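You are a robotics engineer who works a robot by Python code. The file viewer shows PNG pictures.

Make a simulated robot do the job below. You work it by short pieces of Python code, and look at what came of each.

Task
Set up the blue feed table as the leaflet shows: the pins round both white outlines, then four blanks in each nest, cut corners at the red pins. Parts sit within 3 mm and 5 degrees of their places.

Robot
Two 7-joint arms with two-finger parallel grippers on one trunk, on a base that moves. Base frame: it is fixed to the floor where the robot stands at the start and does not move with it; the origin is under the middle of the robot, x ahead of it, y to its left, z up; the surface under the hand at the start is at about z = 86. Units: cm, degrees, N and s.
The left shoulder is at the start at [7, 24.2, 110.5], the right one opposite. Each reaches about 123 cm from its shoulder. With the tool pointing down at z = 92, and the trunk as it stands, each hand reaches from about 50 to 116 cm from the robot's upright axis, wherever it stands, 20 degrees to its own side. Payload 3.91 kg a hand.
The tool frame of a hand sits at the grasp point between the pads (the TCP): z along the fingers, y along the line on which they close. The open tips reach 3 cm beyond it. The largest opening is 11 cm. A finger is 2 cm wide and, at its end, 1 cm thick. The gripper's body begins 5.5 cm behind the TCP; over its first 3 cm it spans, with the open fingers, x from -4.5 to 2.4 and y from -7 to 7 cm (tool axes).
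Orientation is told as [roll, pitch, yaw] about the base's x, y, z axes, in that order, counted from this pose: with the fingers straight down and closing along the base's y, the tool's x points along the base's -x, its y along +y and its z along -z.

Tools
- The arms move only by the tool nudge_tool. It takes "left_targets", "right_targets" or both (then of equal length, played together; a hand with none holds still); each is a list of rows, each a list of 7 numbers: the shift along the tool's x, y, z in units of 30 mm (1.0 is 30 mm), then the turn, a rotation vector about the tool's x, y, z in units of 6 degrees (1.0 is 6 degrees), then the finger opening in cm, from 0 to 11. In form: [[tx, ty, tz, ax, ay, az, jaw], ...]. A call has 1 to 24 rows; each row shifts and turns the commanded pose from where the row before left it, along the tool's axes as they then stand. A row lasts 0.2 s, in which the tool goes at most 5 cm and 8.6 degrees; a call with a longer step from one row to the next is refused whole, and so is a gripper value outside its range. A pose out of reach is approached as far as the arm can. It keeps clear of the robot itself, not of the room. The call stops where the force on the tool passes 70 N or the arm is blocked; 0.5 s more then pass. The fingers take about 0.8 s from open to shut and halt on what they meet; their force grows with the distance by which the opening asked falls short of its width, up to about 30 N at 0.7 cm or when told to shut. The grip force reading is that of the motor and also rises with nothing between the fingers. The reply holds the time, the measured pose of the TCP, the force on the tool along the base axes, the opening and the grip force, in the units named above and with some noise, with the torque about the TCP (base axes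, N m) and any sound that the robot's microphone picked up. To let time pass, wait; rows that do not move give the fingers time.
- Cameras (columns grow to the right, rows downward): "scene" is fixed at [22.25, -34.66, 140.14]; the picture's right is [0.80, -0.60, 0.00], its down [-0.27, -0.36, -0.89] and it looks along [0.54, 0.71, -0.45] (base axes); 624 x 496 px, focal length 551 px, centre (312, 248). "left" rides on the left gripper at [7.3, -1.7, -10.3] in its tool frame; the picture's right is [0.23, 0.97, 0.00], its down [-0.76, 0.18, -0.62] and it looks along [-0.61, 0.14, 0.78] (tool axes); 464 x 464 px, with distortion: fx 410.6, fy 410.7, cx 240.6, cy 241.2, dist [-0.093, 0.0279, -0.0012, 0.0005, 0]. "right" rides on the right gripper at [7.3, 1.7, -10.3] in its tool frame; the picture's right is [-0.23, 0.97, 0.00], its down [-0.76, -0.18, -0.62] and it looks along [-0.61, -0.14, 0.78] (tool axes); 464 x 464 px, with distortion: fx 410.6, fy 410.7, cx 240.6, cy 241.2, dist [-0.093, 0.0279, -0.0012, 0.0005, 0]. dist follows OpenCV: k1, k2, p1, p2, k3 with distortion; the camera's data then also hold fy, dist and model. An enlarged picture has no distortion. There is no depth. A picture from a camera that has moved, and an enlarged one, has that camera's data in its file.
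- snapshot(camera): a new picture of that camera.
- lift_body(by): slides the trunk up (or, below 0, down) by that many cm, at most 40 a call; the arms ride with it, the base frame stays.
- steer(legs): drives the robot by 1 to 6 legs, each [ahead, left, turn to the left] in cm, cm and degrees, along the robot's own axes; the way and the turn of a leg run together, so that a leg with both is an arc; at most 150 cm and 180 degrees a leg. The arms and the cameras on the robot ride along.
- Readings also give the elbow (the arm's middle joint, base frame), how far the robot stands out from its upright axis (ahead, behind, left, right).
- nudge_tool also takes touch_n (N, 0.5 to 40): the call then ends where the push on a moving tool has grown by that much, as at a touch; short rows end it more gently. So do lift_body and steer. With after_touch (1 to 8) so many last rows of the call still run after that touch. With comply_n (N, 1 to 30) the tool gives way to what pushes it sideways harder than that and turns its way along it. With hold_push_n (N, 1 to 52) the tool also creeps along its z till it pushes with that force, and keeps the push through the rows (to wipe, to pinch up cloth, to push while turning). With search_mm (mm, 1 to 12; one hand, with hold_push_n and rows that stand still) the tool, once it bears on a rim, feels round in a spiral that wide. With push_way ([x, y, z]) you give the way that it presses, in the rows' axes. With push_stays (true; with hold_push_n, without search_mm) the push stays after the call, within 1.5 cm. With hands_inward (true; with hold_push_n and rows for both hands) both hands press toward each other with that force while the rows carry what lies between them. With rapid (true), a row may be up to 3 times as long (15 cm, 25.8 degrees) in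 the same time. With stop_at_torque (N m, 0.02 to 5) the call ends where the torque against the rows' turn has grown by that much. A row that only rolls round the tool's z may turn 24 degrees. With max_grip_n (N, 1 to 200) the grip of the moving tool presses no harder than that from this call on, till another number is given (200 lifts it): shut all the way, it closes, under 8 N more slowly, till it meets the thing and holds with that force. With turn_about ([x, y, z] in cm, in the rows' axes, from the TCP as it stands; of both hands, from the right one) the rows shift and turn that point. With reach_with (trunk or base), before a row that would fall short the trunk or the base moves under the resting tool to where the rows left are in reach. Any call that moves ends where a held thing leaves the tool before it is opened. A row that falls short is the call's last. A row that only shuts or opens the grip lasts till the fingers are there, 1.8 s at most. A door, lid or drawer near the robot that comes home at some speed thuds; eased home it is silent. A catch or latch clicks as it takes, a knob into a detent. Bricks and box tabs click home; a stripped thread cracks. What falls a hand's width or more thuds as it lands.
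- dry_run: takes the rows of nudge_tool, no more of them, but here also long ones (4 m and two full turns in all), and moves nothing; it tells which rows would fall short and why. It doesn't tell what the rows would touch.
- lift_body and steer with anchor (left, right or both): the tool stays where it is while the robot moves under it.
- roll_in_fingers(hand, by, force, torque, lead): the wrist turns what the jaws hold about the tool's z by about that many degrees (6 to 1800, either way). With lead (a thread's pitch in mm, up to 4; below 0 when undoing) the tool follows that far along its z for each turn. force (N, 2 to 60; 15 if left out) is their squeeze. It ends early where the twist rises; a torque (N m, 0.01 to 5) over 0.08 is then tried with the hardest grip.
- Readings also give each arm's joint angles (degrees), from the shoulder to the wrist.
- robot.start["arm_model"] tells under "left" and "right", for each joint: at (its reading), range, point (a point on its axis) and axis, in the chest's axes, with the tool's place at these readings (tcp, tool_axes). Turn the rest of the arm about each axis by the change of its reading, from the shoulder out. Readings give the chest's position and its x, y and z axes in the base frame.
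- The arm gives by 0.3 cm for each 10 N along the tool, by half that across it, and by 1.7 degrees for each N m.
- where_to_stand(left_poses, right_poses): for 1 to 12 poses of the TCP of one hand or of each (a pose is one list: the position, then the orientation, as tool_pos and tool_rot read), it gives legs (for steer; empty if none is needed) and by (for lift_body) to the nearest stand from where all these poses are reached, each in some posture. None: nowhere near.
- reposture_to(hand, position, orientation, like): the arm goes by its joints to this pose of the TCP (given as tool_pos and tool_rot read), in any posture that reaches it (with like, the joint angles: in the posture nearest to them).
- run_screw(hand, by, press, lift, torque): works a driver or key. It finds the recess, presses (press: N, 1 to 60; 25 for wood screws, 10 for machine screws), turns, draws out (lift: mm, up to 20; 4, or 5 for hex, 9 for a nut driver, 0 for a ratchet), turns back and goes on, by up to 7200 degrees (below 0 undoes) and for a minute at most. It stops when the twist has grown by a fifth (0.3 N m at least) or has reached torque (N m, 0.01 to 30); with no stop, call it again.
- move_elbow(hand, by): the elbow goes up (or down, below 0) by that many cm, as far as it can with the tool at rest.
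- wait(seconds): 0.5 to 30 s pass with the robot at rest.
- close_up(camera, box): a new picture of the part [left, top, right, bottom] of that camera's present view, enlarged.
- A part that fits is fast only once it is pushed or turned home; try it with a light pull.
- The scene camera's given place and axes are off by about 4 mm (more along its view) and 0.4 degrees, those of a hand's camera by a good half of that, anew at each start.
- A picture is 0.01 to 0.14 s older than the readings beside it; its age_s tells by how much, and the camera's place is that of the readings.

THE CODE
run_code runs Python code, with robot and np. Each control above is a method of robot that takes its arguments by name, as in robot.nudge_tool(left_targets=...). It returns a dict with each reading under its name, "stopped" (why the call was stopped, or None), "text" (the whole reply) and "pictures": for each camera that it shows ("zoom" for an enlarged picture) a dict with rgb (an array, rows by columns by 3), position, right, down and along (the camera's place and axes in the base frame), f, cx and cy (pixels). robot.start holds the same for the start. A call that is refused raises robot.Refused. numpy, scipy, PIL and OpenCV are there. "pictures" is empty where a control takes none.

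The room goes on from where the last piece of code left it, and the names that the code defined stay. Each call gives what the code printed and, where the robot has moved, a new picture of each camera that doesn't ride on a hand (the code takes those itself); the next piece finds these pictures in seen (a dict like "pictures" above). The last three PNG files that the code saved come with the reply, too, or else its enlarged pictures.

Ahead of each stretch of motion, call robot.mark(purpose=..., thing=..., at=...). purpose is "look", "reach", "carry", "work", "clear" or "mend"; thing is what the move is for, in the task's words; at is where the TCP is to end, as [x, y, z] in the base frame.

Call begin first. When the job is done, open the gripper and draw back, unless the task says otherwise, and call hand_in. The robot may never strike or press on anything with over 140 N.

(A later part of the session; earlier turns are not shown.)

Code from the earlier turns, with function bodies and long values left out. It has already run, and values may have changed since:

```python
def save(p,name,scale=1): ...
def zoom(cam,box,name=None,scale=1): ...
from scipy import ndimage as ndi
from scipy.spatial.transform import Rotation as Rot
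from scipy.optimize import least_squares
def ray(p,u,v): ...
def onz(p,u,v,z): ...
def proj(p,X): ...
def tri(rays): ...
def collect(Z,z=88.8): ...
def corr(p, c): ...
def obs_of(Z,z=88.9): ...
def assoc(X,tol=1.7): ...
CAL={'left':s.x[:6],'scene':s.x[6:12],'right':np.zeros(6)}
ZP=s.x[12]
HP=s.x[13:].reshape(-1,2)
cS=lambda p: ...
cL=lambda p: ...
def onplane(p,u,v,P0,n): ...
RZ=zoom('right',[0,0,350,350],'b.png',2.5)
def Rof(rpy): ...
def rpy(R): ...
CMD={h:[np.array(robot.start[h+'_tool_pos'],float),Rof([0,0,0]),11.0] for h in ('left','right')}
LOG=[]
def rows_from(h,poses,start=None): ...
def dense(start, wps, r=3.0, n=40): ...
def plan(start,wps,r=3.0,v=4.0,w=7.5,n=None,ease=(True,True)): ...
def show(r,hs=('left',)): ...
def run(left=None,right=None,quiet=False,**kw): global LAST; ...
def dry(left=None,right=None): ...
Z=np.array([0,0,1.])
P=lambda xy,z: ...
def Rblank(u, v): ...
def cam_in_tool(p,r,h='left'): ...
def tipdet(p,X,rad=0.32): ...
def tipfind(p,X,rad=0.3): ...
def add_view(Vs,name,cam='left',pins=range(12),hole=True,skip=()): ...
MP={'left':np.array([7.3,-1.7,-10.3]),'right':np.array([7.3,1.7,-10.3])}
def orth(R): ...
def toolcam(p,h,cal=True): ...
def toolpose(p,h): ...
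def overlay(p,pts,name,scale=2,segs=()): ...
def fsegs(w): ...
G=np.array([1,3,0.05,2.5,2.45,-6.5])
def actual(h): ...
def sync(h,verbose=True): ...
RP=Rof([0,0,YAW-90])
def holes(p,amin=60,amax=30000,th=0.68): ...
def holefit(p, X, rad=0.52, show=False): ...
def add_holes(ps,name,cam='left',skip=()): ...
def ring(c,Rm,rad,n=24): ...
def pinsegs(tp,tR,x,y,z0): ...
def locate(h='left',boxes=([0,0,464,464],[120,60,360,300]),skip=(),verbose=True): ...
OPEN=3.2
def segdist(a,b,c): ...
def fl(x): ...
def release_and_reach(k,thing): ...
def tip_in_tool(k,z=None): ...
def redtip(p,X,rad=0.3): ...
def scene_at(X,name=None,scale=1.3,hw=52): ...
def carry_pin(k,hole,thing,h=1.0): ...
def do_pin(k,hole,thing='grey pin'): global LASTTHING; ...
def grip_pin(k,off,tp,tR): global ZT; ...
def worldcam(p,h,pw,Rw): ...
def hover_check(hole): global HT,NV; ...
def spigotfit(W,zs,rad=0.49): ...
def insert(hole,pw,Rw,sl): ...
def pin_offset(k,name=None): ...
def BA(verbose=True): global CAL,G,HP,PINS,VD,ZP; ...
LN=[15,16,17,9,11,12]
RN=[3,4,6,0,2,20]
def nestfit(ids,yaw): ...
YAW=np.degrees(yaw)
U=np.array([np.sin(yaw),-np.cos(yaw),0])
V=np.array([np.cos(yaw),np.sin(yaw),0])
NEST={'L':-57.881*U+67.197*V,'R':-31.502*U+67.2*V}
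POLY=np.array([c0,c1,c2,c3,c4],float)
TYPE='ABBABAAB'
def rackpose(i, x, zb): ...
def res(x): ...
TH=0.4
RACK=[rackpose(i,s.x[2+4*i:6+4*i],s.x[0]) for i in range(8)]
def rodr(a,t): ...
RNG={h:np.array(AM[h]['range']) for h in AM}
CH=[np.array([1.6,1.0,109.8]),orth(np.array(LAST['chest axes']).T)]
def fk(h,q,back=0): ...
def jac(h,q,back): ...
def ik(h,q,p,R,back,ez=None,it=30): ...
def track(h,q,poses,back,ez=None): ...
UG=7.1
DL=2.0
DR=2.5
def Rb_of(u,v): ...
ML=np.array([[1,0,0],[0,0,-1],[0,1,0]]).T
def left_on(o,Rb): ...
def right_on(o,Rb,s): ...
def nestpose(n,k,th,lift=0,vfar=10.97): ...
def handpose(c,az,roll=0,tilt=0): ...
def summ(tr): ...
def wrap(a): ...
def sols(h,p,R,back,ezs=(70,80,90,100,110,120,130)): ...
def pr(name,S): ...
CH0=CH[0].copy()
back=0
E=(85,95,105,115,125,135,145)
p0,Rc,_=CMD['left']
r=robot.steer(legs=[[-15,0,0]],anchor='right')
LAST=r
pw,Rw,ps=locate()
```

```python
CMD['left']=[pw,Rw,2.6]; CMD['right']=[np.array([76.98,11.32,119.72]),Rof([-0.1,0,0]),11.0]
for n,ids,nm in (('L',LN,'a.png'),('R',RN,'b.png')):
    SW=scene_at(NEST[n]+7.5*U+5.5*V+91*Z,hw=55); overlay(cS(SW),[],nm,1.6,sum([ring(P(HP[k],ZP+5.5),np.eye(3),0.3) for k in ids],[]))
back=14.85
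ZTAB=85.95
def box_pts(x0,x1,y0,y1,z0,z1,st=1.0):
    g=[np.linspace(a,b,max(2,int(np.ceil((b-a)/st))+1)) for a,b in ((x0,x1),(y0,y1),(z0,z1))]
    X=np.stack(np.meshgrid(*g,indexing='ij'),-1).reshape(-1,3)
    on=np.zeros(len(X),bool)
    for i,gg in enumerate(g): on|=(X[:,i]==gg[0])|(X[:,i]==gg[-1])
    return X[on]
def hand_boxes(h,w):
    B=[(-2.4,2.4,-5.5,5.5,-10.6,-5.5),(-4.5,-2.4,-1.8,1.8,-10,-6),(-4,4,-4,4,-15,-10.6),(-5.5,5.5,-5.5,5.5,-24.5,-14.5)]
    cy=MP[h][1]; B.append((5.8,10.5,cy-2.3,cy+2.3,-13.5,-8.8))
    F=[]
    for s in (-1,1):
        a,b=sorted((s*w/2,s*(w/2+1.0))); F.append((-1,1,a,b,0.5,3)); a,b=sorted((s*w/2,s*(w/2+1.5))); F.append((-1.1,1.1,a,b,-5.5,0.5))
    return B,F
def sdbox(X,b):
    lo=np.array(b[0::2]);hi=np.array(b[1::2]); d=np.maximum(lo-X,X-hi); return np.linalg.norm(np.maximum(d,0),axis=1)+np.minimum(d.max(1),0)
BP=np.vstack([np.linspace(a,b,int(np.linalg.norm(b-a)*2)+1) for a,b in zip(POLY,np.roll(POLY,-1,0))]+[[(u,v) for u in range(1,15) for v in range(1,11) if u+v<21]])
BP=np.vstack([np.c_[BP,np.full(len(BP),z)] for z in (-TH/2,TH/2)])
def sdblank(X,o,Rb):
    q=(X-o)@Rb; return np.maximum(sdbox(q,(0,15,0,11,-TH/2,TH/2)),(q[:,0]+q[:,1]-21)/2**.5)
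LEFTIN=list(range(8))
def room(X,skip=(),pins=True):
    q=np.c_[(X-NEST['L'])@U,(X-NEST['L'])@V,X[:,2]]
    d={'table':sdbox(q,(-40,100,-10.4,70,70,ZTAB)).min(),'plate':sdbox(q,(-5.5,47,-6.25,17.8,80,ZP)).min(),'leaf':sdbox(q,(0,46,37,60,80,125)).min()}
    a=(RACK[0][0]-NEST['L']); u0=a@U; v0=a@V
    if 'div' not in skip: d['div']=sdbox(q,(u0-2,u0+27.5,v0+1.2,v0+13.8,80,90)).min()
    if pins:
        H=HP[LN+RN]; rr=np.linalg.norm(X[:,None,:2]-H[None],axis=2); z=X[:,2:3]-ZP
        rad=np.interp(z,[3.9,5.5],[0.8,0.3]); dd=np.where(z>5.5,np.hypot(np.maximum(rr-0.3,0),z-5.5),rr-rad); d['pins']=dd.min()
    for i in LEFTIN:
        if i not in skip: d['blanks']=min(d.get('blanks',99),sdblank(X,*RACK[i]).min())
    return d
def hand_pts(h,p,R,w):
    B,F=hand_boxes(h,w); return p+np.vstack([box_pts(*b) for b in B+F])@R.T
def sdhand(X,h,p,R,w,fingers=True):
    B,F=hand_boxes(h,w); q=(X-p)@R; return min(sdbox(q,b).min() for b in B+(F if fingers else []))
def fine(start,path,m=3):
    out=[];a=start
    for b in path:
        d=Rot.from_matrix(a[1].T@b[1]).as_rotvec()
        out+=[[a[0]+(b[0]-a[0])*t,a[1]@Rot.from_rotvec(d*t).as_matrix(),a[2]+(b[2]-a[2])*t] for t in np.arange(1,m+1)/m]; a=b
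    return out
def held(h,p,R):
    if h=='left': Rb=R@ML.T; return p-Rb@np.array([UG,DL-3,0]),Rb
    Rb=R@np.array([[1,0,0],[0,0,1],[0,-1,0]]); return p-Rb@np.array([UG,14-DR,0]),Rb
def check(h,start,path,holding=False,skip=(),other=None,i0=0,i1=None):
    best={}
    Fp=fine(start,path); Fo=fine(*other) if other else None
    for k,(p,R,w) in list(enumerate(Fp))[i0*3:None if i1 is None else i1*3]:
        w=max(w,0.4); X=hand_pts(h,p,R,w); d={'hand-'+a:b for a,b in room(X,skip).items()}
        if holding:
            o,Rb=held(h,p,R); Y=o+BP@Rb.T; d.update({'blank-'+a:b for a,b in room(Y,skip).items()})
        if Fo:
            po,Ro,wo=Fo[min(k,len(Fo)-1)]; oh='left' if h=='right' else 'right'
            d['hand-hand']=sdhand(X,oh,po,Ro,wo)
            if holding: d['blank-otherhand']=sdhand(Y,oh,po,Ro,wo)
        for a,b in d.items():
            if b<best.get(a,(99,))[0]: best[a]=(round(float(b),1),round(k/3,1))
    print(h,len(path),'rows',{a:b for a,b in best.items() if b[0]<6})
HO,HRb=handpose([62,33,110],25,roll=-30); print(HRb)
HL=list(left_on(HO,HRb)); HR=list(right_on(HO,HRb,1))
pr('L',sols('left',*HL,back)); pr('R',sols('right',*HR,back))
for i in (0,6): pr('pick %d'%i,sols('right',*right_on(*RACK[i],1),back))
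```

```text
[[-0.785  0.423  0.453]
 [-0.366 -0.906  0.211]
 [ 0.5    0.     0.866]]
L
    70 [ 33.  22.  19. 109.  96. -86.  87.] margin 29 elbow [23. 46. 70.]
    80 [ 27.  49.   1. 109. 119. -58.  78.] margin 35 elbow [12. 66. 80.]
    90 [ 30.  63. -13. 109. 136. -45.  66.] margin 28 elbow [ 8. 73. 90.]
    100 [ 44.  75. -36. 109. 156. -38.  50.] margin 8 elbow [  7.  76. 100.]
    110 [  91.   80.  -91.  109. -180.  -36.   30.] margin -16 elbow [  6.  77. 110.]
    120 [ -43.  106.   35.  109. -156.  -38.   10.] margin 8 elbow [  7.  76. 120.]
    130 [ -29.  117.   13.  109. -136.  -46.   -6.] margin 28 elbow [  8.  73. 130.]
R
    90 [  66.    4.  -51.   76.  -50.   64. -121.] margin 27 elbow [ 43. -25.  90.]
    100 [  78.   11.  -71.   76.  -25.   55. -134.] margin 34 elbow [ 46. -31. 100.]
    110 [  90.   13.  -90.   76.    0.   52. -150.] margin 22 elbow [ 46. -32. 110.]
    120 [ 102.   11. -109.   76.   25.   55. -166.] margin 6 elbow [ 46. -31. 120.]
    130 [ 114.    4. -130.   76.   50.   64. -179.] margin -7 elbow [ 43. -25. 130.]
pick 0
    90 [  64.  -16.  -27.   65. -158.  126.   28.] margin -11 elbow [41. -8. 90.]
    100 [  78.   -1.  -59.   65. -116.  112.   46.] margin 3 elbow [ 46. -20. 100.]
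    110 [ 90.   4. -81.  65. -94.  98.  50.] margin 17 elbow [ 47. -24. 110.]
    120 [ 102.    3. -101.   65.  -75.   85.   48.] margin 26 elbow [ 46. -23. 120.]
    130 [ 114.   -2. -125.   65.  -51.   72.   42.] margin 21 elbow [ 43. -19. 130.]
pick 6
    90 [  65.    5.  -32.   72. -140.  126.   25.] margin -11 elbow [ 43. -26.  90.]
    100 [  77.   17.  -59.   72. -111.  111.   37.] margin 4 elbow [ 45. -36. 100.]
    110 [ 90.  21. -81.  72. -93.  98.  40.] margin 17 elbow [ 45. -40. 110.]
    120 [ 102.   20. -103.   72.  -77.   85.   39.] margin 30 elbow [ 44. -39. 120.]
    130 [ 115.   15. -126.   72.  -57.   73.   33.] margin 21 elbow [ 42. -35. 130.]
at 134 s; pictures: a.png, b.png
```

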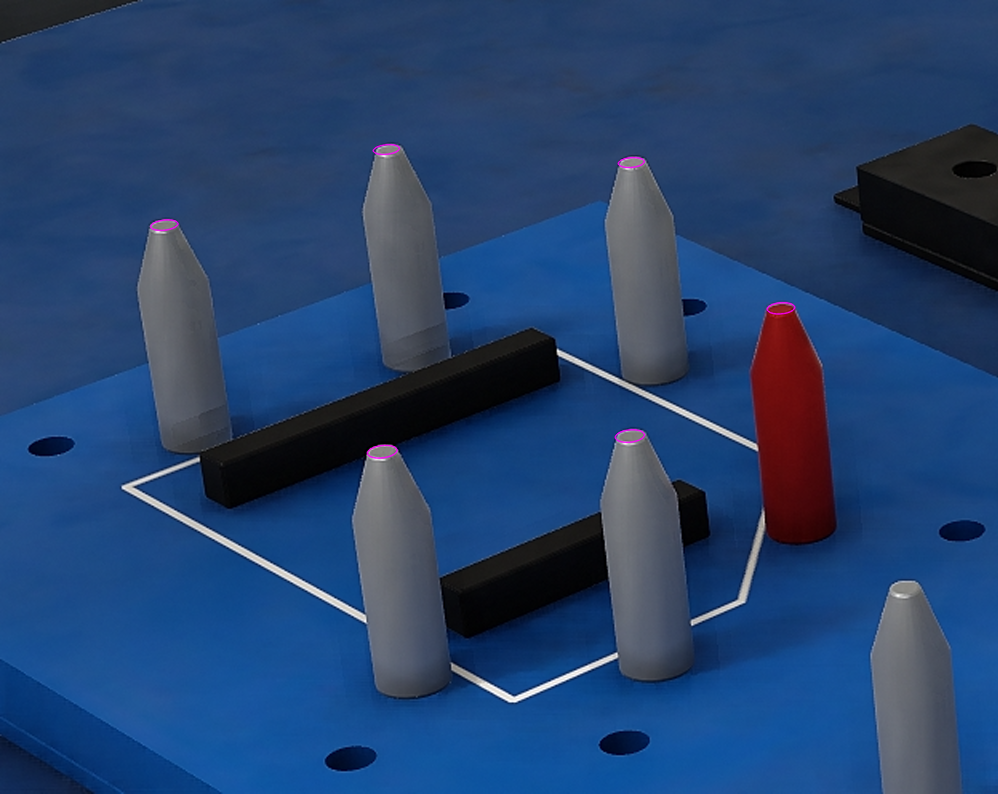

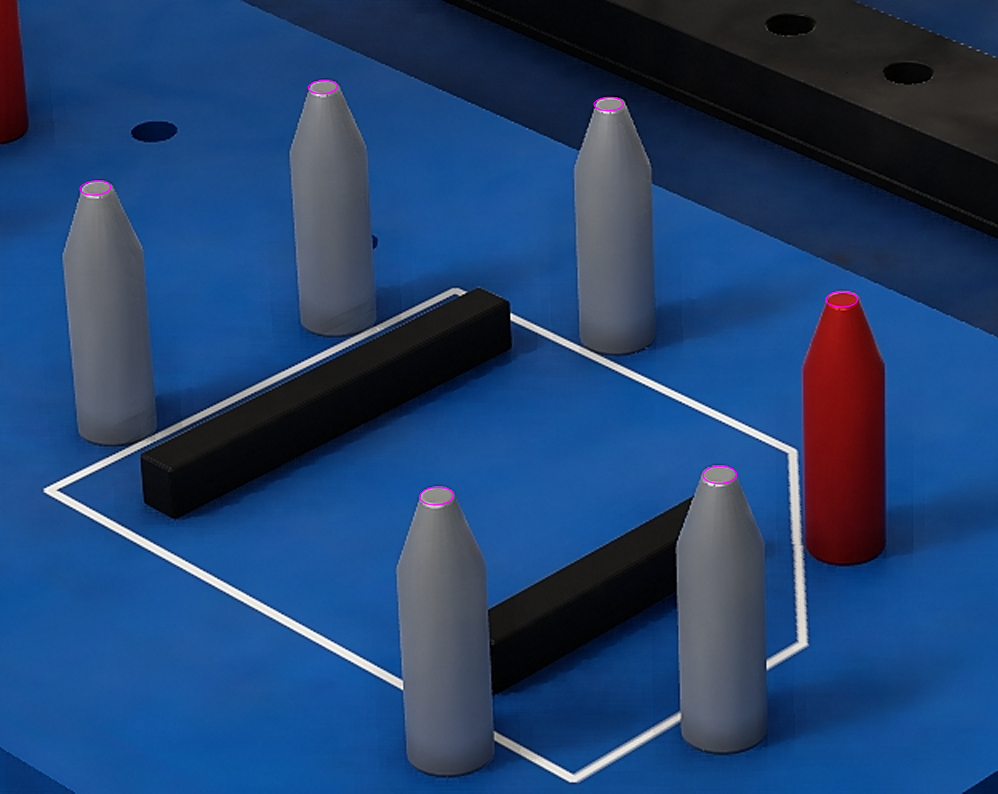

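```python
JW=2.4
def pickpose(i):
    o,Rb=RACK[i]; s=1 if TYPE[i]=='A' else -1
    Rv=Rb_of(s*V,Z); top=o+Rb@np.array([UG,11-DR/2,0])
    return top+Z*(3-DR/2),Rv@np.array([[1,0,0],[0,0,1],[0,-1,0]]).T
def slerpR(A,B,t): return A@Rot.from_rotvec(Rot.from_matrix(A.T@B).as_rotvec()*t).as_matrix()
def swingtwist(A,B,twist_hint):
    # B = swing * A * Rz(twist)
    ax=np.cross(A[:,2],B[:,2]); an=np.arctan2(np.linalg.norm(ax),A[:,2]@B[:,2]); ax=ax/max(np.linalg.norm(ax),1e-9)
    T=(rodr(ax,an)@A).T@B; tw=np.degrees(np.arctan2(T[1,0],T[0,0])); tw+=360*np.round((twist_hint-tw)/360)
    return lambda s,t: rodr(ax,an*s)@A@rodr([0,0,1],np.radians(tw*t)),np.degrees(an),tw
def sm(x,a,b):
    x=np.clip((x-a)/(b-a),0,1); return x*x*(3-2*x)
def ramp(x,a,b,e=0.25):
    # trapezoid-speed ramp from 0 at a to 1 at b
    x=np.clip((x-a)/(b-a),0,1); k=1/(1-e)
    return k*np.where(x<e,x*x/(2*e),np.where(x>1-e,1-e-(1-x)**2/(2*e),x-e/2))
def resample(fun,v=4.0,w=8.0,ease=(True,True),n=None):
    D=[fun(t) for t in np.linspace(0,1,400)]
    ds=[max(np.linalg.norm(b[0]-a[0])/(v(a) if callable(v) else v),np.degrees(Rot.from_matrix(a[1].T@b[1]).magnitude())/w,1e-9) for a,b in zip(D[:-1],D[1:])]
    s=np.r_[0,np.cumsum(ds)]
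    def prof(n):
        k=np.ones(n)
        for i,f in enumerate([0.3,0.65]):
            if i<n:
                if ease[0]: k[i]=min(k[i],f)
                if ease[1]: k[n-1-i]=min(k[n-1-i],f)
        return k
    m=1
    while prof(m).sum()<s[-1]: m+=1
    k=prof(max(m,n or 0)); return [fun(t) for t in np.interp(np.cumsum(k)/k.sum()*s[-1],s,np.linspace(0,1,400))]
def r_carry(i,start,n=None,zpeak=None):
    p0,A,_=start; f,an,tw=swingtwist(A,HR[1],-170 if TYPE[i]=='A' else 0)
    def fun(t):
        if TYPE[i]=='A':
            z=p0[2]+(HR[0][2]+1.0-p0[2])*ramp(t,0,0.3)-1.0*sm(t,0.6,1); xy=p0+(HR[0]-p0)*ramp(t,0.12,0.95); R=f(ramp(t,0.3,1),ramp(t,0.22,0.97,0.15))
        else:
            z=p0[2]+(HR[0][2]-p0[2])*ramp(t,0,0.5); xy=p0+(HR[0]-p0)*ramp(t,0.24,1); R=f(ramp(t,0.24,1),ramp(t,0.4,1))
        return [P(xy,z),R,0]
    return resample(fun,v=lambda a:2.2 if a[0][2]<p0[2]+4 else 4.0,n=n)
def r_reach(i,start,n=None,zend=0):
    p0,A,j0=start; p1,B=pickpose(i); p1=p1+Z*zend; f,an,tw=swingtwist(A,B,170 if TYPE[i]=='A' else 0)
    def fun(t):
        xy=p0+(p1-p0)*ramp(t,0,0.8); z=p0[2]+(p1[2]-p0[2])*ramp(t,0.55,1); R=f(ramp(t,0,0.75),ramp(t,0,0.82,0.12))
        return [P(xy,z),R,j0+(JW-j0)*sm(t,0,0.7)]
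    return resample(fun,v=lambda a:2.2 if a[0][2]<101.5 else 4.0,n=n)
PRE=[HL[0]-4.5*HL[1][:,2],HL[1],JW]
pa=r_reach(0,CMD['right'],zend=4.5); check('right',CMD['right'],pa); print(dry(right=pa[::2]+[pa[-1]]))
for i in range(8):
    LEFTIN=list(range(i,8)); st=[*pickpose(i),0]; pc=r_carry(i,st)
    check('right',st,pc,True,skip=(i,),other=(PRE,[PRE]),i0=4); print('   lateral at z+4:',np.array([np.r_[np.linalg.norm((x[0]-st[0])[:2]),x[0][2]-st[0][2]] for x in pc[:5]]).round(2).tolist())
LEFTIN=list(range(8))
# left: joint-space way to the low-elbow posture
S=sols('left',PRE[0],PRE[1],back,(80,)); QL=S[0][1]; print(QL)
q0=np.array(LAST['left_joint angles'])
for t in np.linspace(0,1,8):
    p,R_,pts,_=fk('left',q0+(QL-q0)*t,back); print(p.round(),pts[3].round(),{a:round(b) for a,b in room(hand_pts('left',p,R_,2.6)).items()})
```

```text
right 26 rows {'hand-blanks': (2.2, 25.7)}
every row is in reach
right 30 rows {'hand-blanks': (5.1, 29.7), 'blank-pins': (4.2, 19.0), 'blank-blanks': (3.5, 4.0), 'blank-otherhand': (2.6, 22.0)}
   lateral at z+4: [[0.0, 0.65], [0.0, 2.06], [0.0, 4.34], [0.19, 8.28], [0.91, 12.14]]
right 17 rows {'hand-blanks': (5.1, 16.7), 'blank-div': (5.0, 4.0), 'blank-blanks': (4.5, 4.0), 'blank-otherhand': (2.7, 16.7)}
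   lateral at z+4: [[0.0, 0.62], [0.0, 1.97], [0.0, 4.05], [0.33, 7.8], [1.75, 10.48]]
right 17 rows {'hand-blanks': (5.1, 16.7), 'blank-div': (5.0, 4.0), 'blank-blanks': (4.7, 4.0), 'blank-otherhand': (2.7, 16.7)}
   lateral at z+4: [[0.0, 0.62], [0.0, 1.97], [0.0, 4.06], [0.39, 7.79], [2.07, 10.47]]
right 30 rows {'hand-blanks': (5.6, 29.7), 'blank-div': (5.9, 4.0), 'blank-pins': (4.7, 20.3), 'blank-blanks': (3.9, 4.0), 'blank-otherhand': (2.6, 28.7)}
   lateral at z+4: [[0.0, 0.65], [0.0, 2.06], [0.0, 4.35], [0.33, 8.28], [1.49, 12.04]]
right 17 rows {'blank-div': (5.0, 4.0), 'blank-blanks': (5.0, 4.0), 'blank-otherhand': (2.7, 16.7)}
   lateral at z+4: [[0.0, 0.62], [0.0, 1.98], [0.0, 4.07], [0.51, 7.78], [2.7, 10.44]]
right 30 rows {'blank-div': (5.9, 4.0), 'blank-pins': (5.0, 21.0), 'blank-blanks': (4.0, 4.0), 'blank-otherhand': (2.6, 28.7)}
   lateral at z+4: [[0.0, 0.65], [0.0, 2.07], [0.0, 4.37], [0.42, 8.29], [1.86, 11.95]]
right 30 rows {'blank-div': (5.9, 4.0), 'blank-pins': (5.1, 21.3), 'blank-blanks': (4.1, 4.0), 'blank-otherhand': (2.6, 28.7)}
   lateral at z+4: [[0.0, 0.65], [0.0, 2.07], [0.0, 4.37], [0.47, 8.29], [2.04, 11.9]]
right 17 rows {'blank-div': (4.9, 4.0), 'blank-otherhand': (2.7, 16.7)}
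   lateral at z+4: [[0.0, 0.63], [0.0, 1.99], [0.0, 4.12], [0.71, 7.78], [3.52, 10.31]]
[ 23.388  50.519   5.938 108.878 121.794 -60.781  76.272]
[ 51.  59. 108.] [  3.  75. 128.] {'table': 19, 'plate': 17, 'leaf': 37, 'div': 45, 'pins': 12, 'blanks': 44}
[ 50.  61. 107.] [ -1.  77. 121.] {'table': 18, 'plate': 16, 'leaf': 38, 'div': 46, 'pins': 12, 'blanks': 46}
[ 49.  61. 106.] [ -3.  79. 114.] {'table': 16, 'plate': 14, 'leaf': 38, 'div': 45, 'pins': 11, 'blanks': 45}
[ 50.  60. 105.] [ -4.  79. 106.] {'table': 15, 'plate': 13, 'leaf': 39, 'div': 43, 'pins': 9, 'blanks': 43}
[ 51.  57. 104.] [-3. 78. 98.] {'table': 15, 'plate': 12, 'leaf': 40, 'div': 41, 'pins': 8, 'blanks': 40}
[ 53.  53. 105.] [ 0. 75. 91.] {'table': 16, 'plate': 13, 'leaf': 39, 'div': 37, 'pins': 9, 'blanks': 36}
[ 55.  49. 107.] [ 4. 71. 85.] {'table': 16, 'plate': 14, 'leaf': 37, 'div': 33, 'pins': 9, 'blanks': 32}
[ 57.  43. 110.] [10. 67. 80.] {'table': 17, 'plate': 14, 'leaf': 36, 'div': 29, 'pins': 9, 'blanks': 27}
at 134 s; pictures: scene
```

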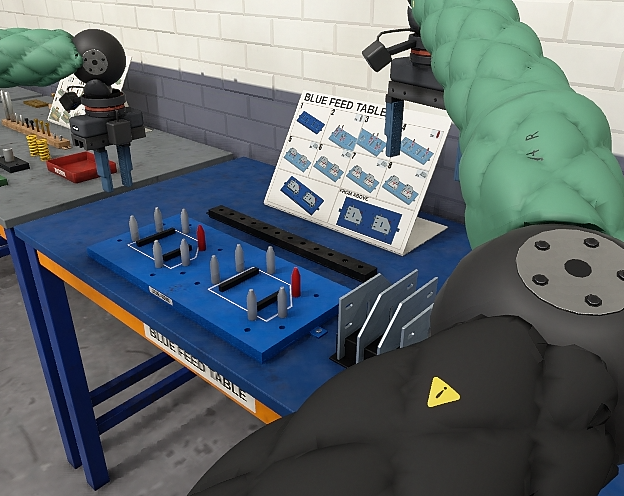

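```python
robot.mark(purpose='reach',thing='blank',at=fl(PRE[0]))
r=robot.reposture_to(hand='left',position=fl(PRE[0]),orientation=fl(rpy(PRE[1])),like=fl(QL)); LAST=r
CMD['left']=[PRE[0].copy(),PRE[1],2.6]; show(r); print(r['left_elbow'])
if not r['stopped']:
    _rs=resample
    def resample(fun,v=4.0,w=8.0,ease=(True,True),n=None):
        out=_rs(fun,v,w,ease,n)
        while len(out)>24 and w<13: w+=0.5; out=_rs(fun,v,w,ease,n)
        return out
    def needs_rapid(**P_):
        return any(np.linalg.norm(x[3:6])*6>8.55 or np.linalg.norm(x[:3])*3>4.95 for h,pp in P_.items() if pp for x in rows_from(h,pp))
    def go(left=None,right=None,**kw):
        if needs_rapid(left=left,right=right): kw['rapid']=True
        return run(left=left,right=right,**kw)
    pa=r_reach(0,CMD['right'],zend=4.5); print(len(pa),needs_rapid(right=pa))
    robot.mark(purpose='reach',thing='blank',at=fl(pickpose(0)[0]))
    r=go(right=pa); print(r['right_elbow'])
    RW0=zoom('right',[0,0,464,464]); RW1=zoom('right',[110,60,350,300])
    def bsegs(o,Rb):
        S=[]
        for z in (-TH/2,TH/2):
            q=[o+Rb@np.array([*c,z]) for c in POLY]; S+=list(zip(q,q[1:]+q[:1]))
        return S
    def topsegs(o,Rb):
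        S=[]
        for z in (-TH/2,TH/2):
            q=[o+Rb@np.array([*c,z]) for c in POLY[2:]]; S+=list(zip(q,q[1:]))
        return S
    overlay(RW0,[],'a.png',2,sum([topsegs(*RACK[i]) for i in range(4)],[]))
    overlay(toolcam(RW1,'right'),[],'b.png',2,fsegs(r['right_grip_width']))
```

```text
left t 139.6 pos [57.34, 42.83, 110.13] rot [-90.3, 30.1, 25.1] err [-0.011 -0.139  0.13 ] F [0.2, 0.2, -0.6] M [0.0, 0.0, -0.02] w 2.64 gf 0.1 q [-21.2, 118.9, 1.3, 109.2, 46.2, 51.5, 172.1] stop: None
[5.4, 71.59, 133.49]
24 False
right t 145.4 pos [74.21, 17.7, 102.67] rot [0.1, 0.0, -168.5] err [-0.139 -0.158  0.262] F [1.2, -0.2, 0.8] M [0.01, 0.0, -0.01] w 2.37 gf 0.1 q [99.2, 4.2, -91.0, 65.0, -82.0, 93.2, 49.5] stop: None
[45.62, -24.36, 118.97]
at 145 s; pictures: scene, a.png, b.png
```

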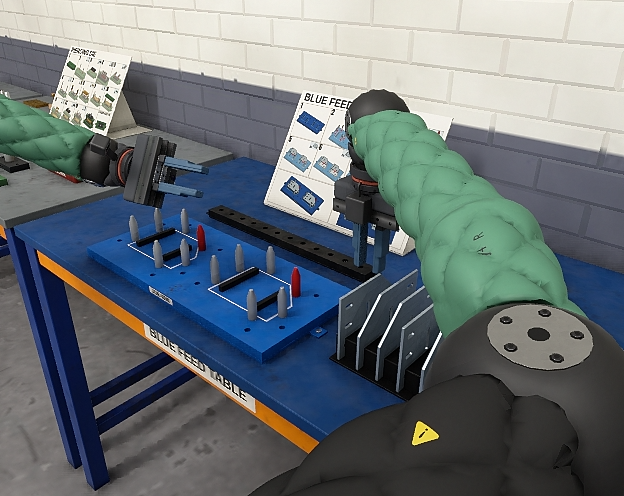

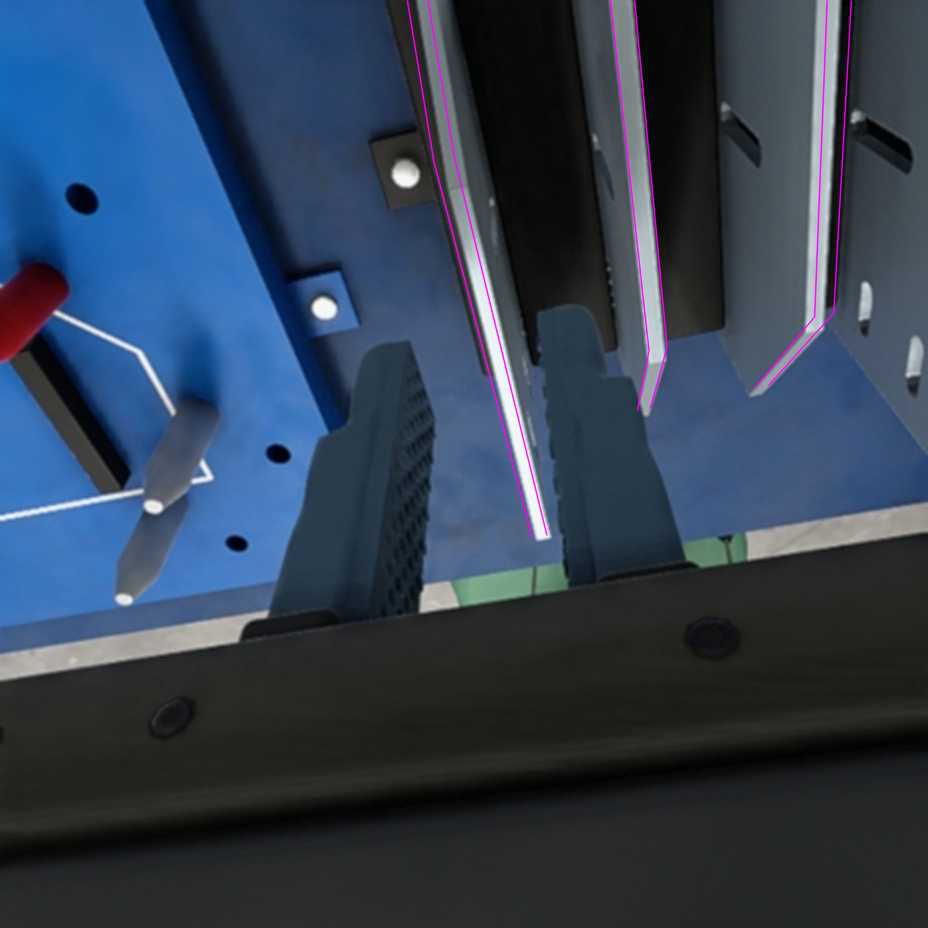

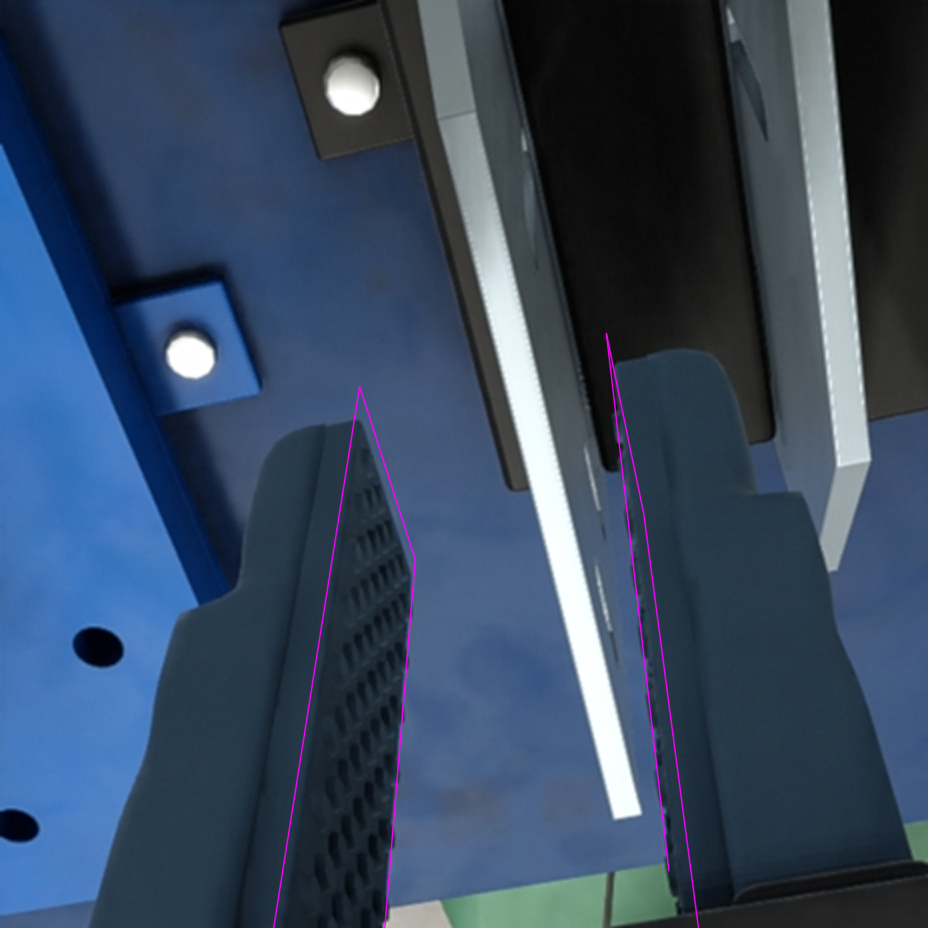

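```python
def l_carry_simple(start,end,n=12):
    return plan(start,[end],n=n,ease=(False,False))
FL=rodr([0,0,1],np.pi)
for n in 'LR':
    e=[*left_on(*nestpose(n,0,10,lift=5)),0]
    print(n,'as is:',dry(left=l_carry_simple(CMD['left'],e,20)))
    a=[[CMD['left'][0],CMD['left'][1]@rodr([0,0,1],t),2] for t in (np.pi/2,np.pi)]
    print(n,'flipped:',dry(left=a+l_carry_simple(a[-1],[e[0],e[1]@FL,0],20)))
    a=[[CMD['left'][0],CMD['left'][1]@rodr([0,0,1],t),2] for t in (-np.pi/2,-np.pi)]
    print(n,'flipped-:',dry(left=a+l_carry_simple(a[-1],[e[0],e[1]@FL,0],20)))
print(LAST['text'])
```

```text
L as is: every row is in reach
L flipped: every row is in reach
L flipped-: left hand would fall short: row 1, 2, 3, 4, 5, 6, 7, 8, 9, 10, 11, 12, 13, 14, 15, 16, 17, 18, 19, 20, 21, 22 (row 1: joint 2, 7 at its end (1 is at the shoulder); short by 0.1 cm and 73.0 degrees; another posture of the arm reaches the last pose; with reach_with the robot looks for a place from which the rows are in reach)
R as is: left hand would fall short: row 18, 19, 20 (row 18: joint 2, 5 at its end (1 is at the shoulder); short by 0.8 cm and 5.0 degrees; another posture of the arm reaches the last pose; with reach_with the robot looks for a place from which the rows are in reach)
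R flipped: every row is in reach
R flipped-: left hand would fall short: row 1, 2, 3, 4, 5, 6, 7, 8, 9, 10, 11, 12, 13, 14, 15, 16, 17, 18, 19, 20, 21, 22 (row 1: joint 2, 7 at its end (1 is at the shoulder); short by 0.1 cm and 73.0 degrees; another posture of the arm reaches the last pose; with reach_with the robot looks for a place from which the rows are in reach)
clock: 145.4
left_tool_pos: [57.47, 42.94, 110.1]
left_tool_rot: [-90.1, 29.9, 25.1]
left_wrist_force: [0.5, -0.1, -0.7]
left_moment: [0.0, -0.01, -0.03]
left_grip_width: 2.64
left_finger_force: 0.1
left_joint angles: [-21.5, 118.9, 1.5, 109.2, 46.2, 51.5, 171.9]
left_elbow: [5.58, 71.74, 133.57]
right_tool_pos: [74.21, 17.7, 102.67]
right_tool_rot: [0.1, 0.0, -168.5]
right_wrist_force: [1.2, -0.2, 0.8]
right_moment: [0.01, 0.0, -0.01]
right_grip_width: 2.37
right_finger_force: 0.1
right_joint angles: [99.2, 4.2, -91.0, 65.0, -82.0, 93.2, 49.5]
right_elbow: [45.62, -24.36, 118.97]
right joints allow a turn about the tool's z of: [120.0, -220.0]
trunk travel left (down, up): [-54.9, 39.1]
robot x, y, heading: [-14.96, -0.2, 0.1]
stands out: [99.2, 27.0, 81.6, 32.1]
chest position: [-13.89, 0.47, 110.48]
chest axes: [[1.0, -0.0003, -0.0096], [0.0003, 1.0, -0.0049], [0.0096, 0.0049, 0.9999]]
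at 145 s; pictures: scene
```

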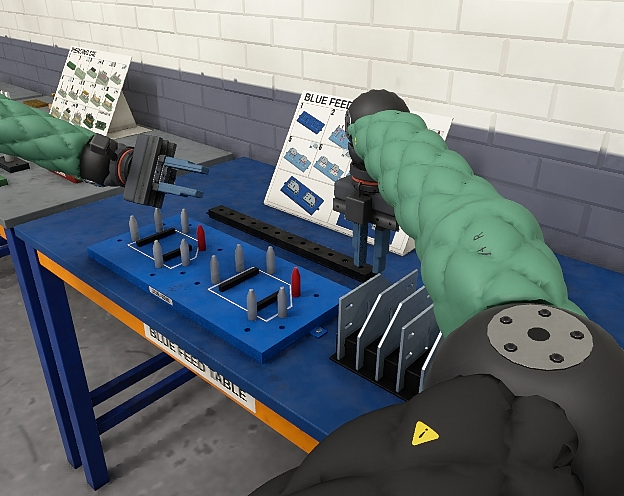

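```python
q0=np.array(LAST['left_joint angles']); QN=q0+[0,0,0,0,-180,0,-180]; QN[5]*=-1; print(QN)
for t in np.linspace(0,1,9):
    p,R_,pts,_=fk('left',q0+(QN-q0)*t,back); print(p.round(),{a:round(b) for a,b in room(hand_pts('left',p,R_,2.6)).items()})
for n in 'LR':
    e=[*left_on(*nestpose(n,0,10,lift=5)),0]
    for ez in (None,133):
        tr=track('left',QN,plan([*HL,0],[e]),back,ez); summ(tr)
```

```text
[ -21.5  118.9    1.5  109.2 -133.8  -51.5   -8.1]
[ 57.  43. 110.] {'table': 17, 'plate': 15, 'leaf': 36, 'div': 30, 'pins': 10, 'blanks': 27}
[ 58.  44. 104.] {'table': 14, 'plate': 12, 'leaf': 36, 'div': 28, 'pins': 8, 'blanks': 27}
[ 59.  48. 100.] {'table': 10, 'plate': 8, 'leaf': 33, 'div': 29, 'pins': 4, 'blanks': 29}
[62. 52. 99.] {'table': 9, 'plate': 7, 'leaf': 29, 'div': 31, 'pins': 5, 'blanks': 32}
[ 65.  54. 101.] {'table': 12, 'plate': 9, 'leaf': 26, 'div': 34, 'pins': 5, 'blanks': 35}
[ 66.  54. 105.] {'table': 15, 'plate': 13, 'leaf': 25, 'div': 36, 'pins': 7, 'blanks': 35}
[ 66.  51. 109.] {'table': 17, 'plate': 15, 'leaf': 26, 'div': 34, 'pins': 10, 'blanks': 32}
[ 63.  47. 111.] {'table': 17, 'plate': 15, 'leaf': 30, 'div': 32, 'pins': 11, 'blanks': 30}
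[ 57.  43. 110.] {'table': 17, 'plate': 15, 'leaf': 36, 'div': 30, 'pins': 10, 'blanks': 27}
  min [ -27.   95.  -74.  110. -185.  -47.  -33.] max [  61.  120.    7.  123. -125.   39.    8.] end [  60.   95.  -74.  123. -185.   39.    8.] err 0.01 elbow [ -8.  79. 111.] minz 111.0
  min [ -27.  117.  -20.  110. -130.  -47. -129.] max [ -7. 120.   7. 123. -23. -23. -11.] end [ -13.  118.  -20.  123.  -23.  -47. -129.] err 0.01 elbow [  2.  73. 133.] minz 133.0
  min [-104.   98.    8.  110. -181.  -46.  -54.] max [ -26.  120.   95.  130. -103.   71.    2.] end [-104.  110.   93.  130. -181.   71.    2.] err 0.01 elbow [ 14.  75. 105.] minz 105.0
  min [ -45.  120.    5.  110. -129.  -71. -139.] max [-24. 131.  20. 130.  -0. -23. -12.] end [ -45.  131.   20.  130.   -0.  -71. -139.] err 0.01 elbow [ 21.  65. 133.] minz 133.0
at 145 s; pictures: none, as the robot has not moved
```

```python
ML=np.array([[-1,0,0],[0,0,1],[0,1,0]]).T
HL=list(left_on(HO,HRb)); PRE=[HL[0]-4.5*HL[1][:,2],HL[1],JW]
RF=[(RW1,2.37,1,-1,358,421),(RW1,2.37,-1,-1,413,560),(RW1,2.37,1,1,617,363)]
RF2=[(RZ,11.03,1,-1,346/2.5,640/2.5),(RZ,11.03,-1,-1,409/2.5,762/2.5)]
RS=[(RW0,-1,171,717),(RW0,1,712,638)]
RH=[(P(HP[23],ZP),82,199),(P(HP[21],ZP),278,453),(P(HP[22],ZP),237,543),(P(HP[2],ZP+5.5),154,506),(P(HP[0],ZP+5.5),124,599)]
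def res(x):
    c=x[:6]; r=[]
    for p,w,sx,sy,u,v in RF: r+=list((proj(corr(toolcam(p,'right',False),c),[sx*G[0],sy*(w/2+G[2]),G[1]])-[u/2,v/2])/2)
    for p,w,sx,sy,u,v in RF2: r+=list((proj(corr(toolcam(p,'right',False),c),[sx*G[0],sy*(w/2+G[2]),G[1]])-[u,v])/1.5)
    for p,sy,u,v in RS: r+=list((proj(corr(toolcam(p,'right',False),c),[G[3],sy*G[4],G[5]])-[u/2,v/2])/1.5)
    for X,u,v in RH: r+=list((proj(corr(RW0,c+x[6:]),X)-[u/2,v/2])/0.6)
    return np.r_[r,c[:3]/.2,c[3:]/np.radians(.2),x[6:9]/.08,x[9:]/np.radians(.07)]
s=least_squares(res,np.zeros(12),x_scale='jac'); print(s.x[:3],np.degrees(s.x[3:6]),s.x[6:9],np.std(s.fun)); CAL['right']=s.x[:6]
def fused(h):
    p,Rr=actual(h); return (p+np.array(LAST[h+'_tool_pos']))/2,slerpR(Rr,Rof(LAST[h+'_tool_rot']),0.3)
p,Rr=fused('right'); print(p-CMD['right'][0]); CMD['right']=[p,Rr,JW]
pk=pickpose(0)
r=go(right=plan(CMD['right'],[[pk[0]+2.5*Z,pk[1],JW],[*pk,JW]],r=1,v=2.2))
def edge_offset(name=None):
    # sideways offset of the blank's top edge from the middle between the right fingers
    W=zoom('right',[150,130,330,310]); t=toolcam(W,'right'); im=W['rgb'].astype(float)
    p,Rr=fused('right'); z=p[2]-(RACK[0][0][2]+11); ys=np.linspace(-0.9,0.9,181); out=[]
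    for x in np.linspace(-0.3,2.2,11):
        uv=proj(t,np.c_[np.full(181,x),ys,np.full(181,z)])-.5
        g=ndi.map_coordinates(im[...,0],[uv[:,1],uv[:,0]],order=1); gg=np.gradient(ndi.gaussian_filter1d(g,1.5))
        sc=gg[:-39]-gg[39:]; i=int(sc.argmax()); out.append((x,(ys[i]+ys[i+39])/2,sc[i]))
    out=np.array(out); y=np.median(out[:,1]); print('edge y',y,'spread',np.ptp(out[:,1]).round(2),'z',z)
    if name: overlay(t,[],name,1.5,[([-2,y+d,z],[2.8,y+d,z]) for d in (-.2,.2)])
    return y,np.std(out[:,1]),p,Rr
y,sd,p,Rr=edge_offset('a.png'); print('predicted',Rr.T@(pk[0]-p))
```

```text
[-0.03  -0.085 -0.795] [-0.073 -0.004  0.016] [-0.019  0.056 -0.088] 0.9878990366995527
[-0.192 -0.111  0.186]
right t 146.9 pos [74.41, 17.85, 98.15] rot [0.1, 0.0, -168.5] err [ 0.061 -0.008  0.242] F [-0.2, -0.4, -0.5] M [-0.03, -0.02, 0.01] w 2.37 gf 0.1 q [96.7, 4.3, -92.3, 65.6, -83.6, 90.7, 49.7] stop: None
edge y 0.125 spread 0.01 z 0.6154849724442784
predicted [-0.077 -0.014  0.115]
at 147 s; pictures: scene, a.png
```

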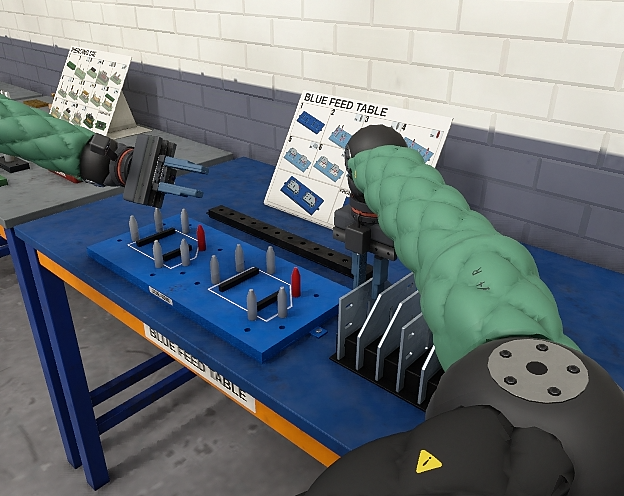

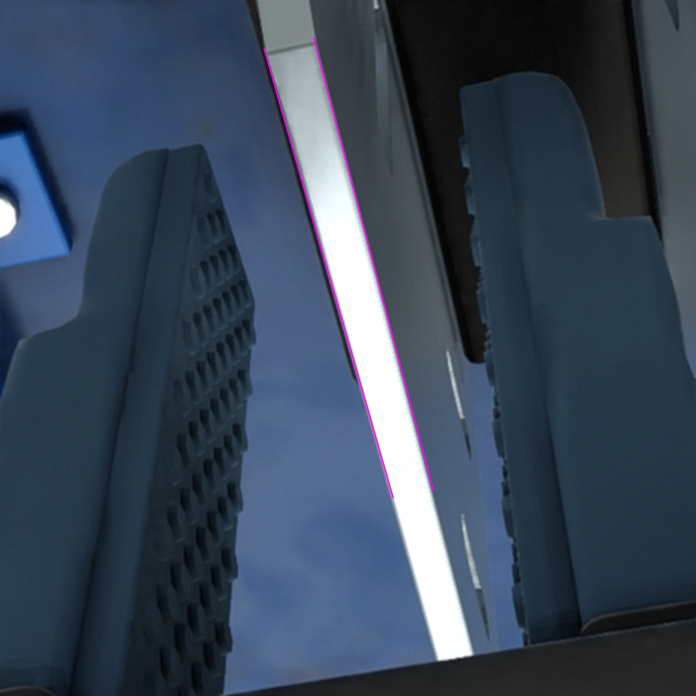

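```python
CMD['right']=[p,Rr,JW]; q=p+Rr@np.array([0,0.08,0])
r=run(right=[[q,pk[1],1.4],[q,pk[1],0.0]])
y,sd,p,Rr=edge_offset('a.png')
LEFTIN=list(range(8))
pc=r_carry(0,CMD['right']); st=CMD['left']; f,an,tw=swingtwist(st[1],PRE[1],180); print(an,tw)
pl=[[st[0]+(PRE[0]-st[0])*t,f(t,float(ramp(t,0,0.7,0.15))),JW] for t in np.linspace(0,1,len(pc)+1)[1:]]
check('right',CMD['right'],pc,True,skip=(0,),other=(st,pl),i0=4); check('left',st,pl)
print(dry(left=pl,right=pc),needs_rapid(left=pl,right=pc))
```

```text
right t 147.5 pos [74.51, 17.79, 98.01] rot [-0.1, -0.3, -168.9] err [ 0.067  0.009 -0.014] F [0.4, 0.4, 2.0] M [-0.09, 0.02, 0.05] w 0.37 gf 29.3 q [96.6, 4.2, -92.1, 65.1, -83.3, 90.9, 49.8] stop: None
edge y -0.034999999999999976 spread 0.74 z 0.5835318302757742
0.0 180.0
right 24 rows {'hand-blanks': (5.1, 23.7), 'blank-pins': (4.2, 15.3), 'blank-blanks': (3.5, 4.0), 'blank-otherhand': (2.6, 17.3)}
left 24 rows {'hand-pins': (5.6, 13.3)}
every row is in reach True
at 148 s; pictures: scene, a.png
```

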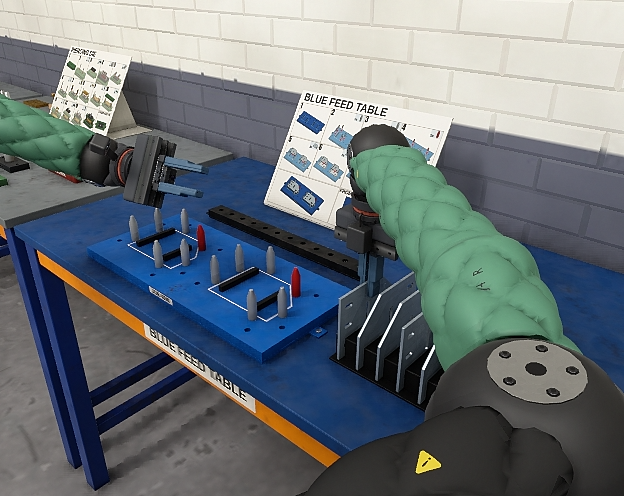

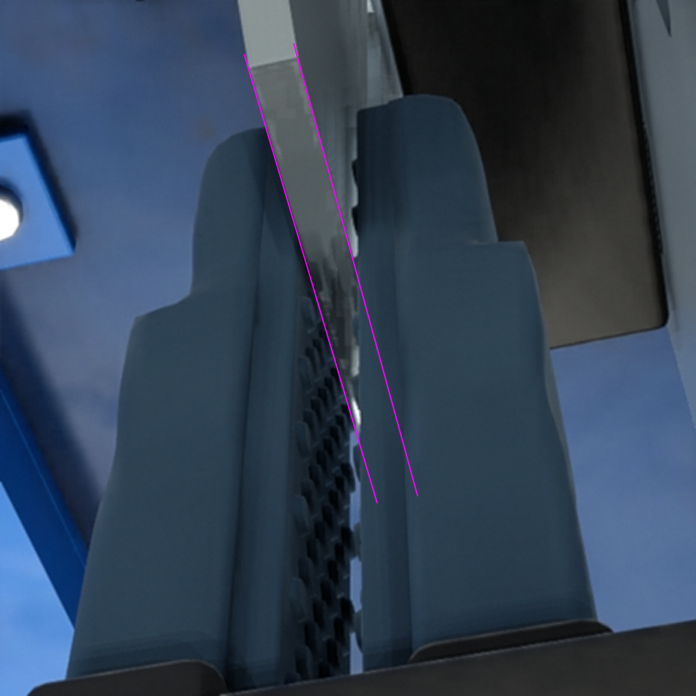

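```python
robot.mark(purpose='carry',thing='blank',at=fl(HR[0]))
p0,Rc,_=CMD['right']
r=run(right=plan(CMD['right'],[[p0+[0,0,11.6],Rc,0]],v=2.6)); print(r['right_elbow'])
LEFTIN.remove(0)
SW=scene_at(CMD['right'][0]-6*Z,hw=80); overlay(cS(SW),[],'b.png',1.5,bsegs(*held('right',*fused('right'))))
```

```text
right t 149.3 pos [74.36, 17.72, 109.62] rot [-0.4, -0.2, -169.0] err [-0.083 -0.061 -0.004] F [-0.5, -0.4, -4.2] M [-0.02, 0.02, -0.01] w 0.37 gf 30.0 q [102.6, 3.4, -88.7, 62.1, -79.8, 96.9, 48.5] stop: None
[45.07, -23.78, 122.48]
at 149 s; pictures: scene, b.png
```

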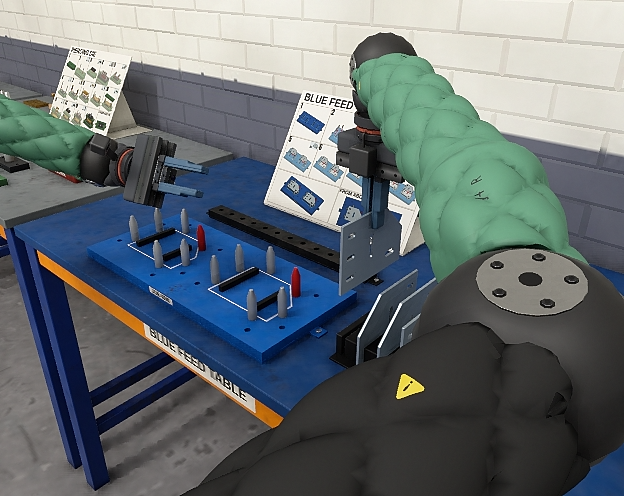

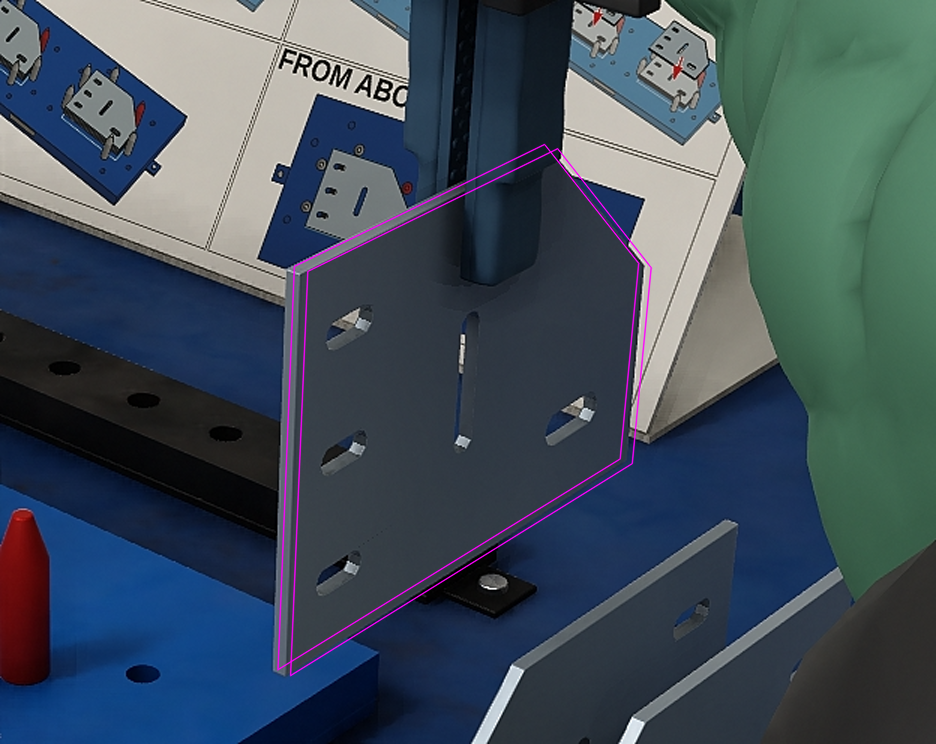

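```python
MRt=np.array([[1,0,0],[0,0,1],[0,-1,0]]).T
def Rbe(e): return Rot.from_euler('ZXY',e,degrees=True).as_matrix()
HE=np.array([205.,0,-30]); print(np.abs(Rbe(HE)-HRb).max())
def r_carry(i,start,n=None,lifted=False):
    p0,A,_=start; e0=np.array([YAW+(0 if TYPE[i]=='A' else 180),90,0]); dR=Rbe(e0)@MRt
    def fun(t):
        if TYPE[i]=='A':
            if lifted: t=0.2+0.8*t
            z=p0[2]+(HR[0][2]+1.0-p0[2])*(ramp(t,0,0.26) if not lifted else ramp(t,0.2,0.4))-1.0*sm(t,0.7,1)
            xy=p0+(HR[0]-p0)*ramp(t,0.2 if lifted else 0.13,0.98); k=[ramp(t,0.2,0.92,0.15),ramp(t,0.52,1),ramp(t,0.72,1)]
        else:
            z=p0[2]+(HR[0][2]-p0[2])*ramp(t,0,0.5); xy=p0+(HR[0]-p0)*ramp(t,0.24,1); k=[ramp(t,0.4,1),ramp(t,0.24,1),ramp(t,0.55,1)]
        R=Rbe(e0+(HE-e0)*np.array(k))@MRt
        return [P(xy,z),R@slerpR(dR.T@A,np.eye(3),sm(t,0.2,0.6)),0]
    return resample(fun,v=lambda a:2.2 if a[0][2]<102 else 4.0,n=n)
pc=r_carry(0,CMD['right'],lifted=True); st=CMD['left']; f,an,tw=swingtwist(st[1],PRE[1],180)
pl=[[st[0]+(PRE[0]-st[0])*t,f(t,float(ramp(t,0,0.75,0.15))),JW] for t in np.linspace(0,1,len(pc)+1)[1:]]
check('right',CMD['right'],pc,True,skip=(0,),other=(st,pl)); check('left',st,pl)
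print(dry(left=pl,right=pc),needs_rapid(left=pl,right=pc),max(np.linalg.norm(x[3:6])*6 for x in rows_from('right',pc)))
tr=track('right',LAST['right_joint angles'],pc,back,118); summ(tr)
```

```text
1.6653345369377348e-16
right 24 rows {'hand-blanks': (5.1, 23.7), 'blank-pins': (5.8, 10.7), 'blank-blanks': (2.3, 9.0), 'blank-otherhand': (2.6, 22.3)}
left 24 rows {'hand-pins': (5.6, 14.3)}
every row is in reach True 10.675552445208961
  min [  98.    1. -105.   61.  -92.   45. -163.] max [100.  15. -79.  85.  20. 104.  45.] end [ 100.   12. -105.   76.   20.   54. -163.] err 0.01 elbow [ 46. -31. 118.] minz 118.0
at 149 s; pictures: scene
```

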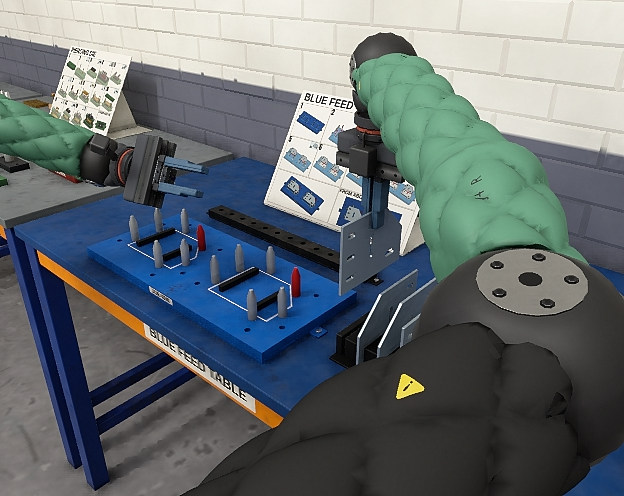

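```python
r=go(left=pl,right=pc); print(r['left_elbow'],r['right_elbow'])
SH=scene_at(np.array([62,33,110.]),hw=100); ob=held('right',*fused('right')); overlay(cS(SH),[],'b.png',1.8,bsegs(*ob))
LW=zoom('left',[60,20,400,360]); overlay(cL(LW),[],'a.png',2,bsegs(*ob))
```

```text
left t 155.3 pos [57.32, 42.84, 110.07] rot [89.8, -30.2, -155.0] err [-0.031 -0.129  0.07 ] F [0.0, -0.7, 0.1] M [0.03, -0.03, 0.02] w 2.42 gf 0.1 q [-43.7, 99.2, 39.3, 109.2, 12.3, 40.5, 19.7] stop: None
right t 155.3 pos [64.61, 27.65, 109.95] rot [90.0, 30.1, 24.8] err [ 0.074  0.088 -0.05 ] F [-0.3, 0.1, -4.2] M [-0.26, -0.11, -0.01] w 0.37 gf 30.1 q [65.4, 4.1, -49.6, 76.4, -51.2, 64.0, -120.3] stop: None
[1.86, 77.25, 116.53] [42.34, -25.32, 90.31]
at 155 s; pictures: scene, b.png, a.png
```

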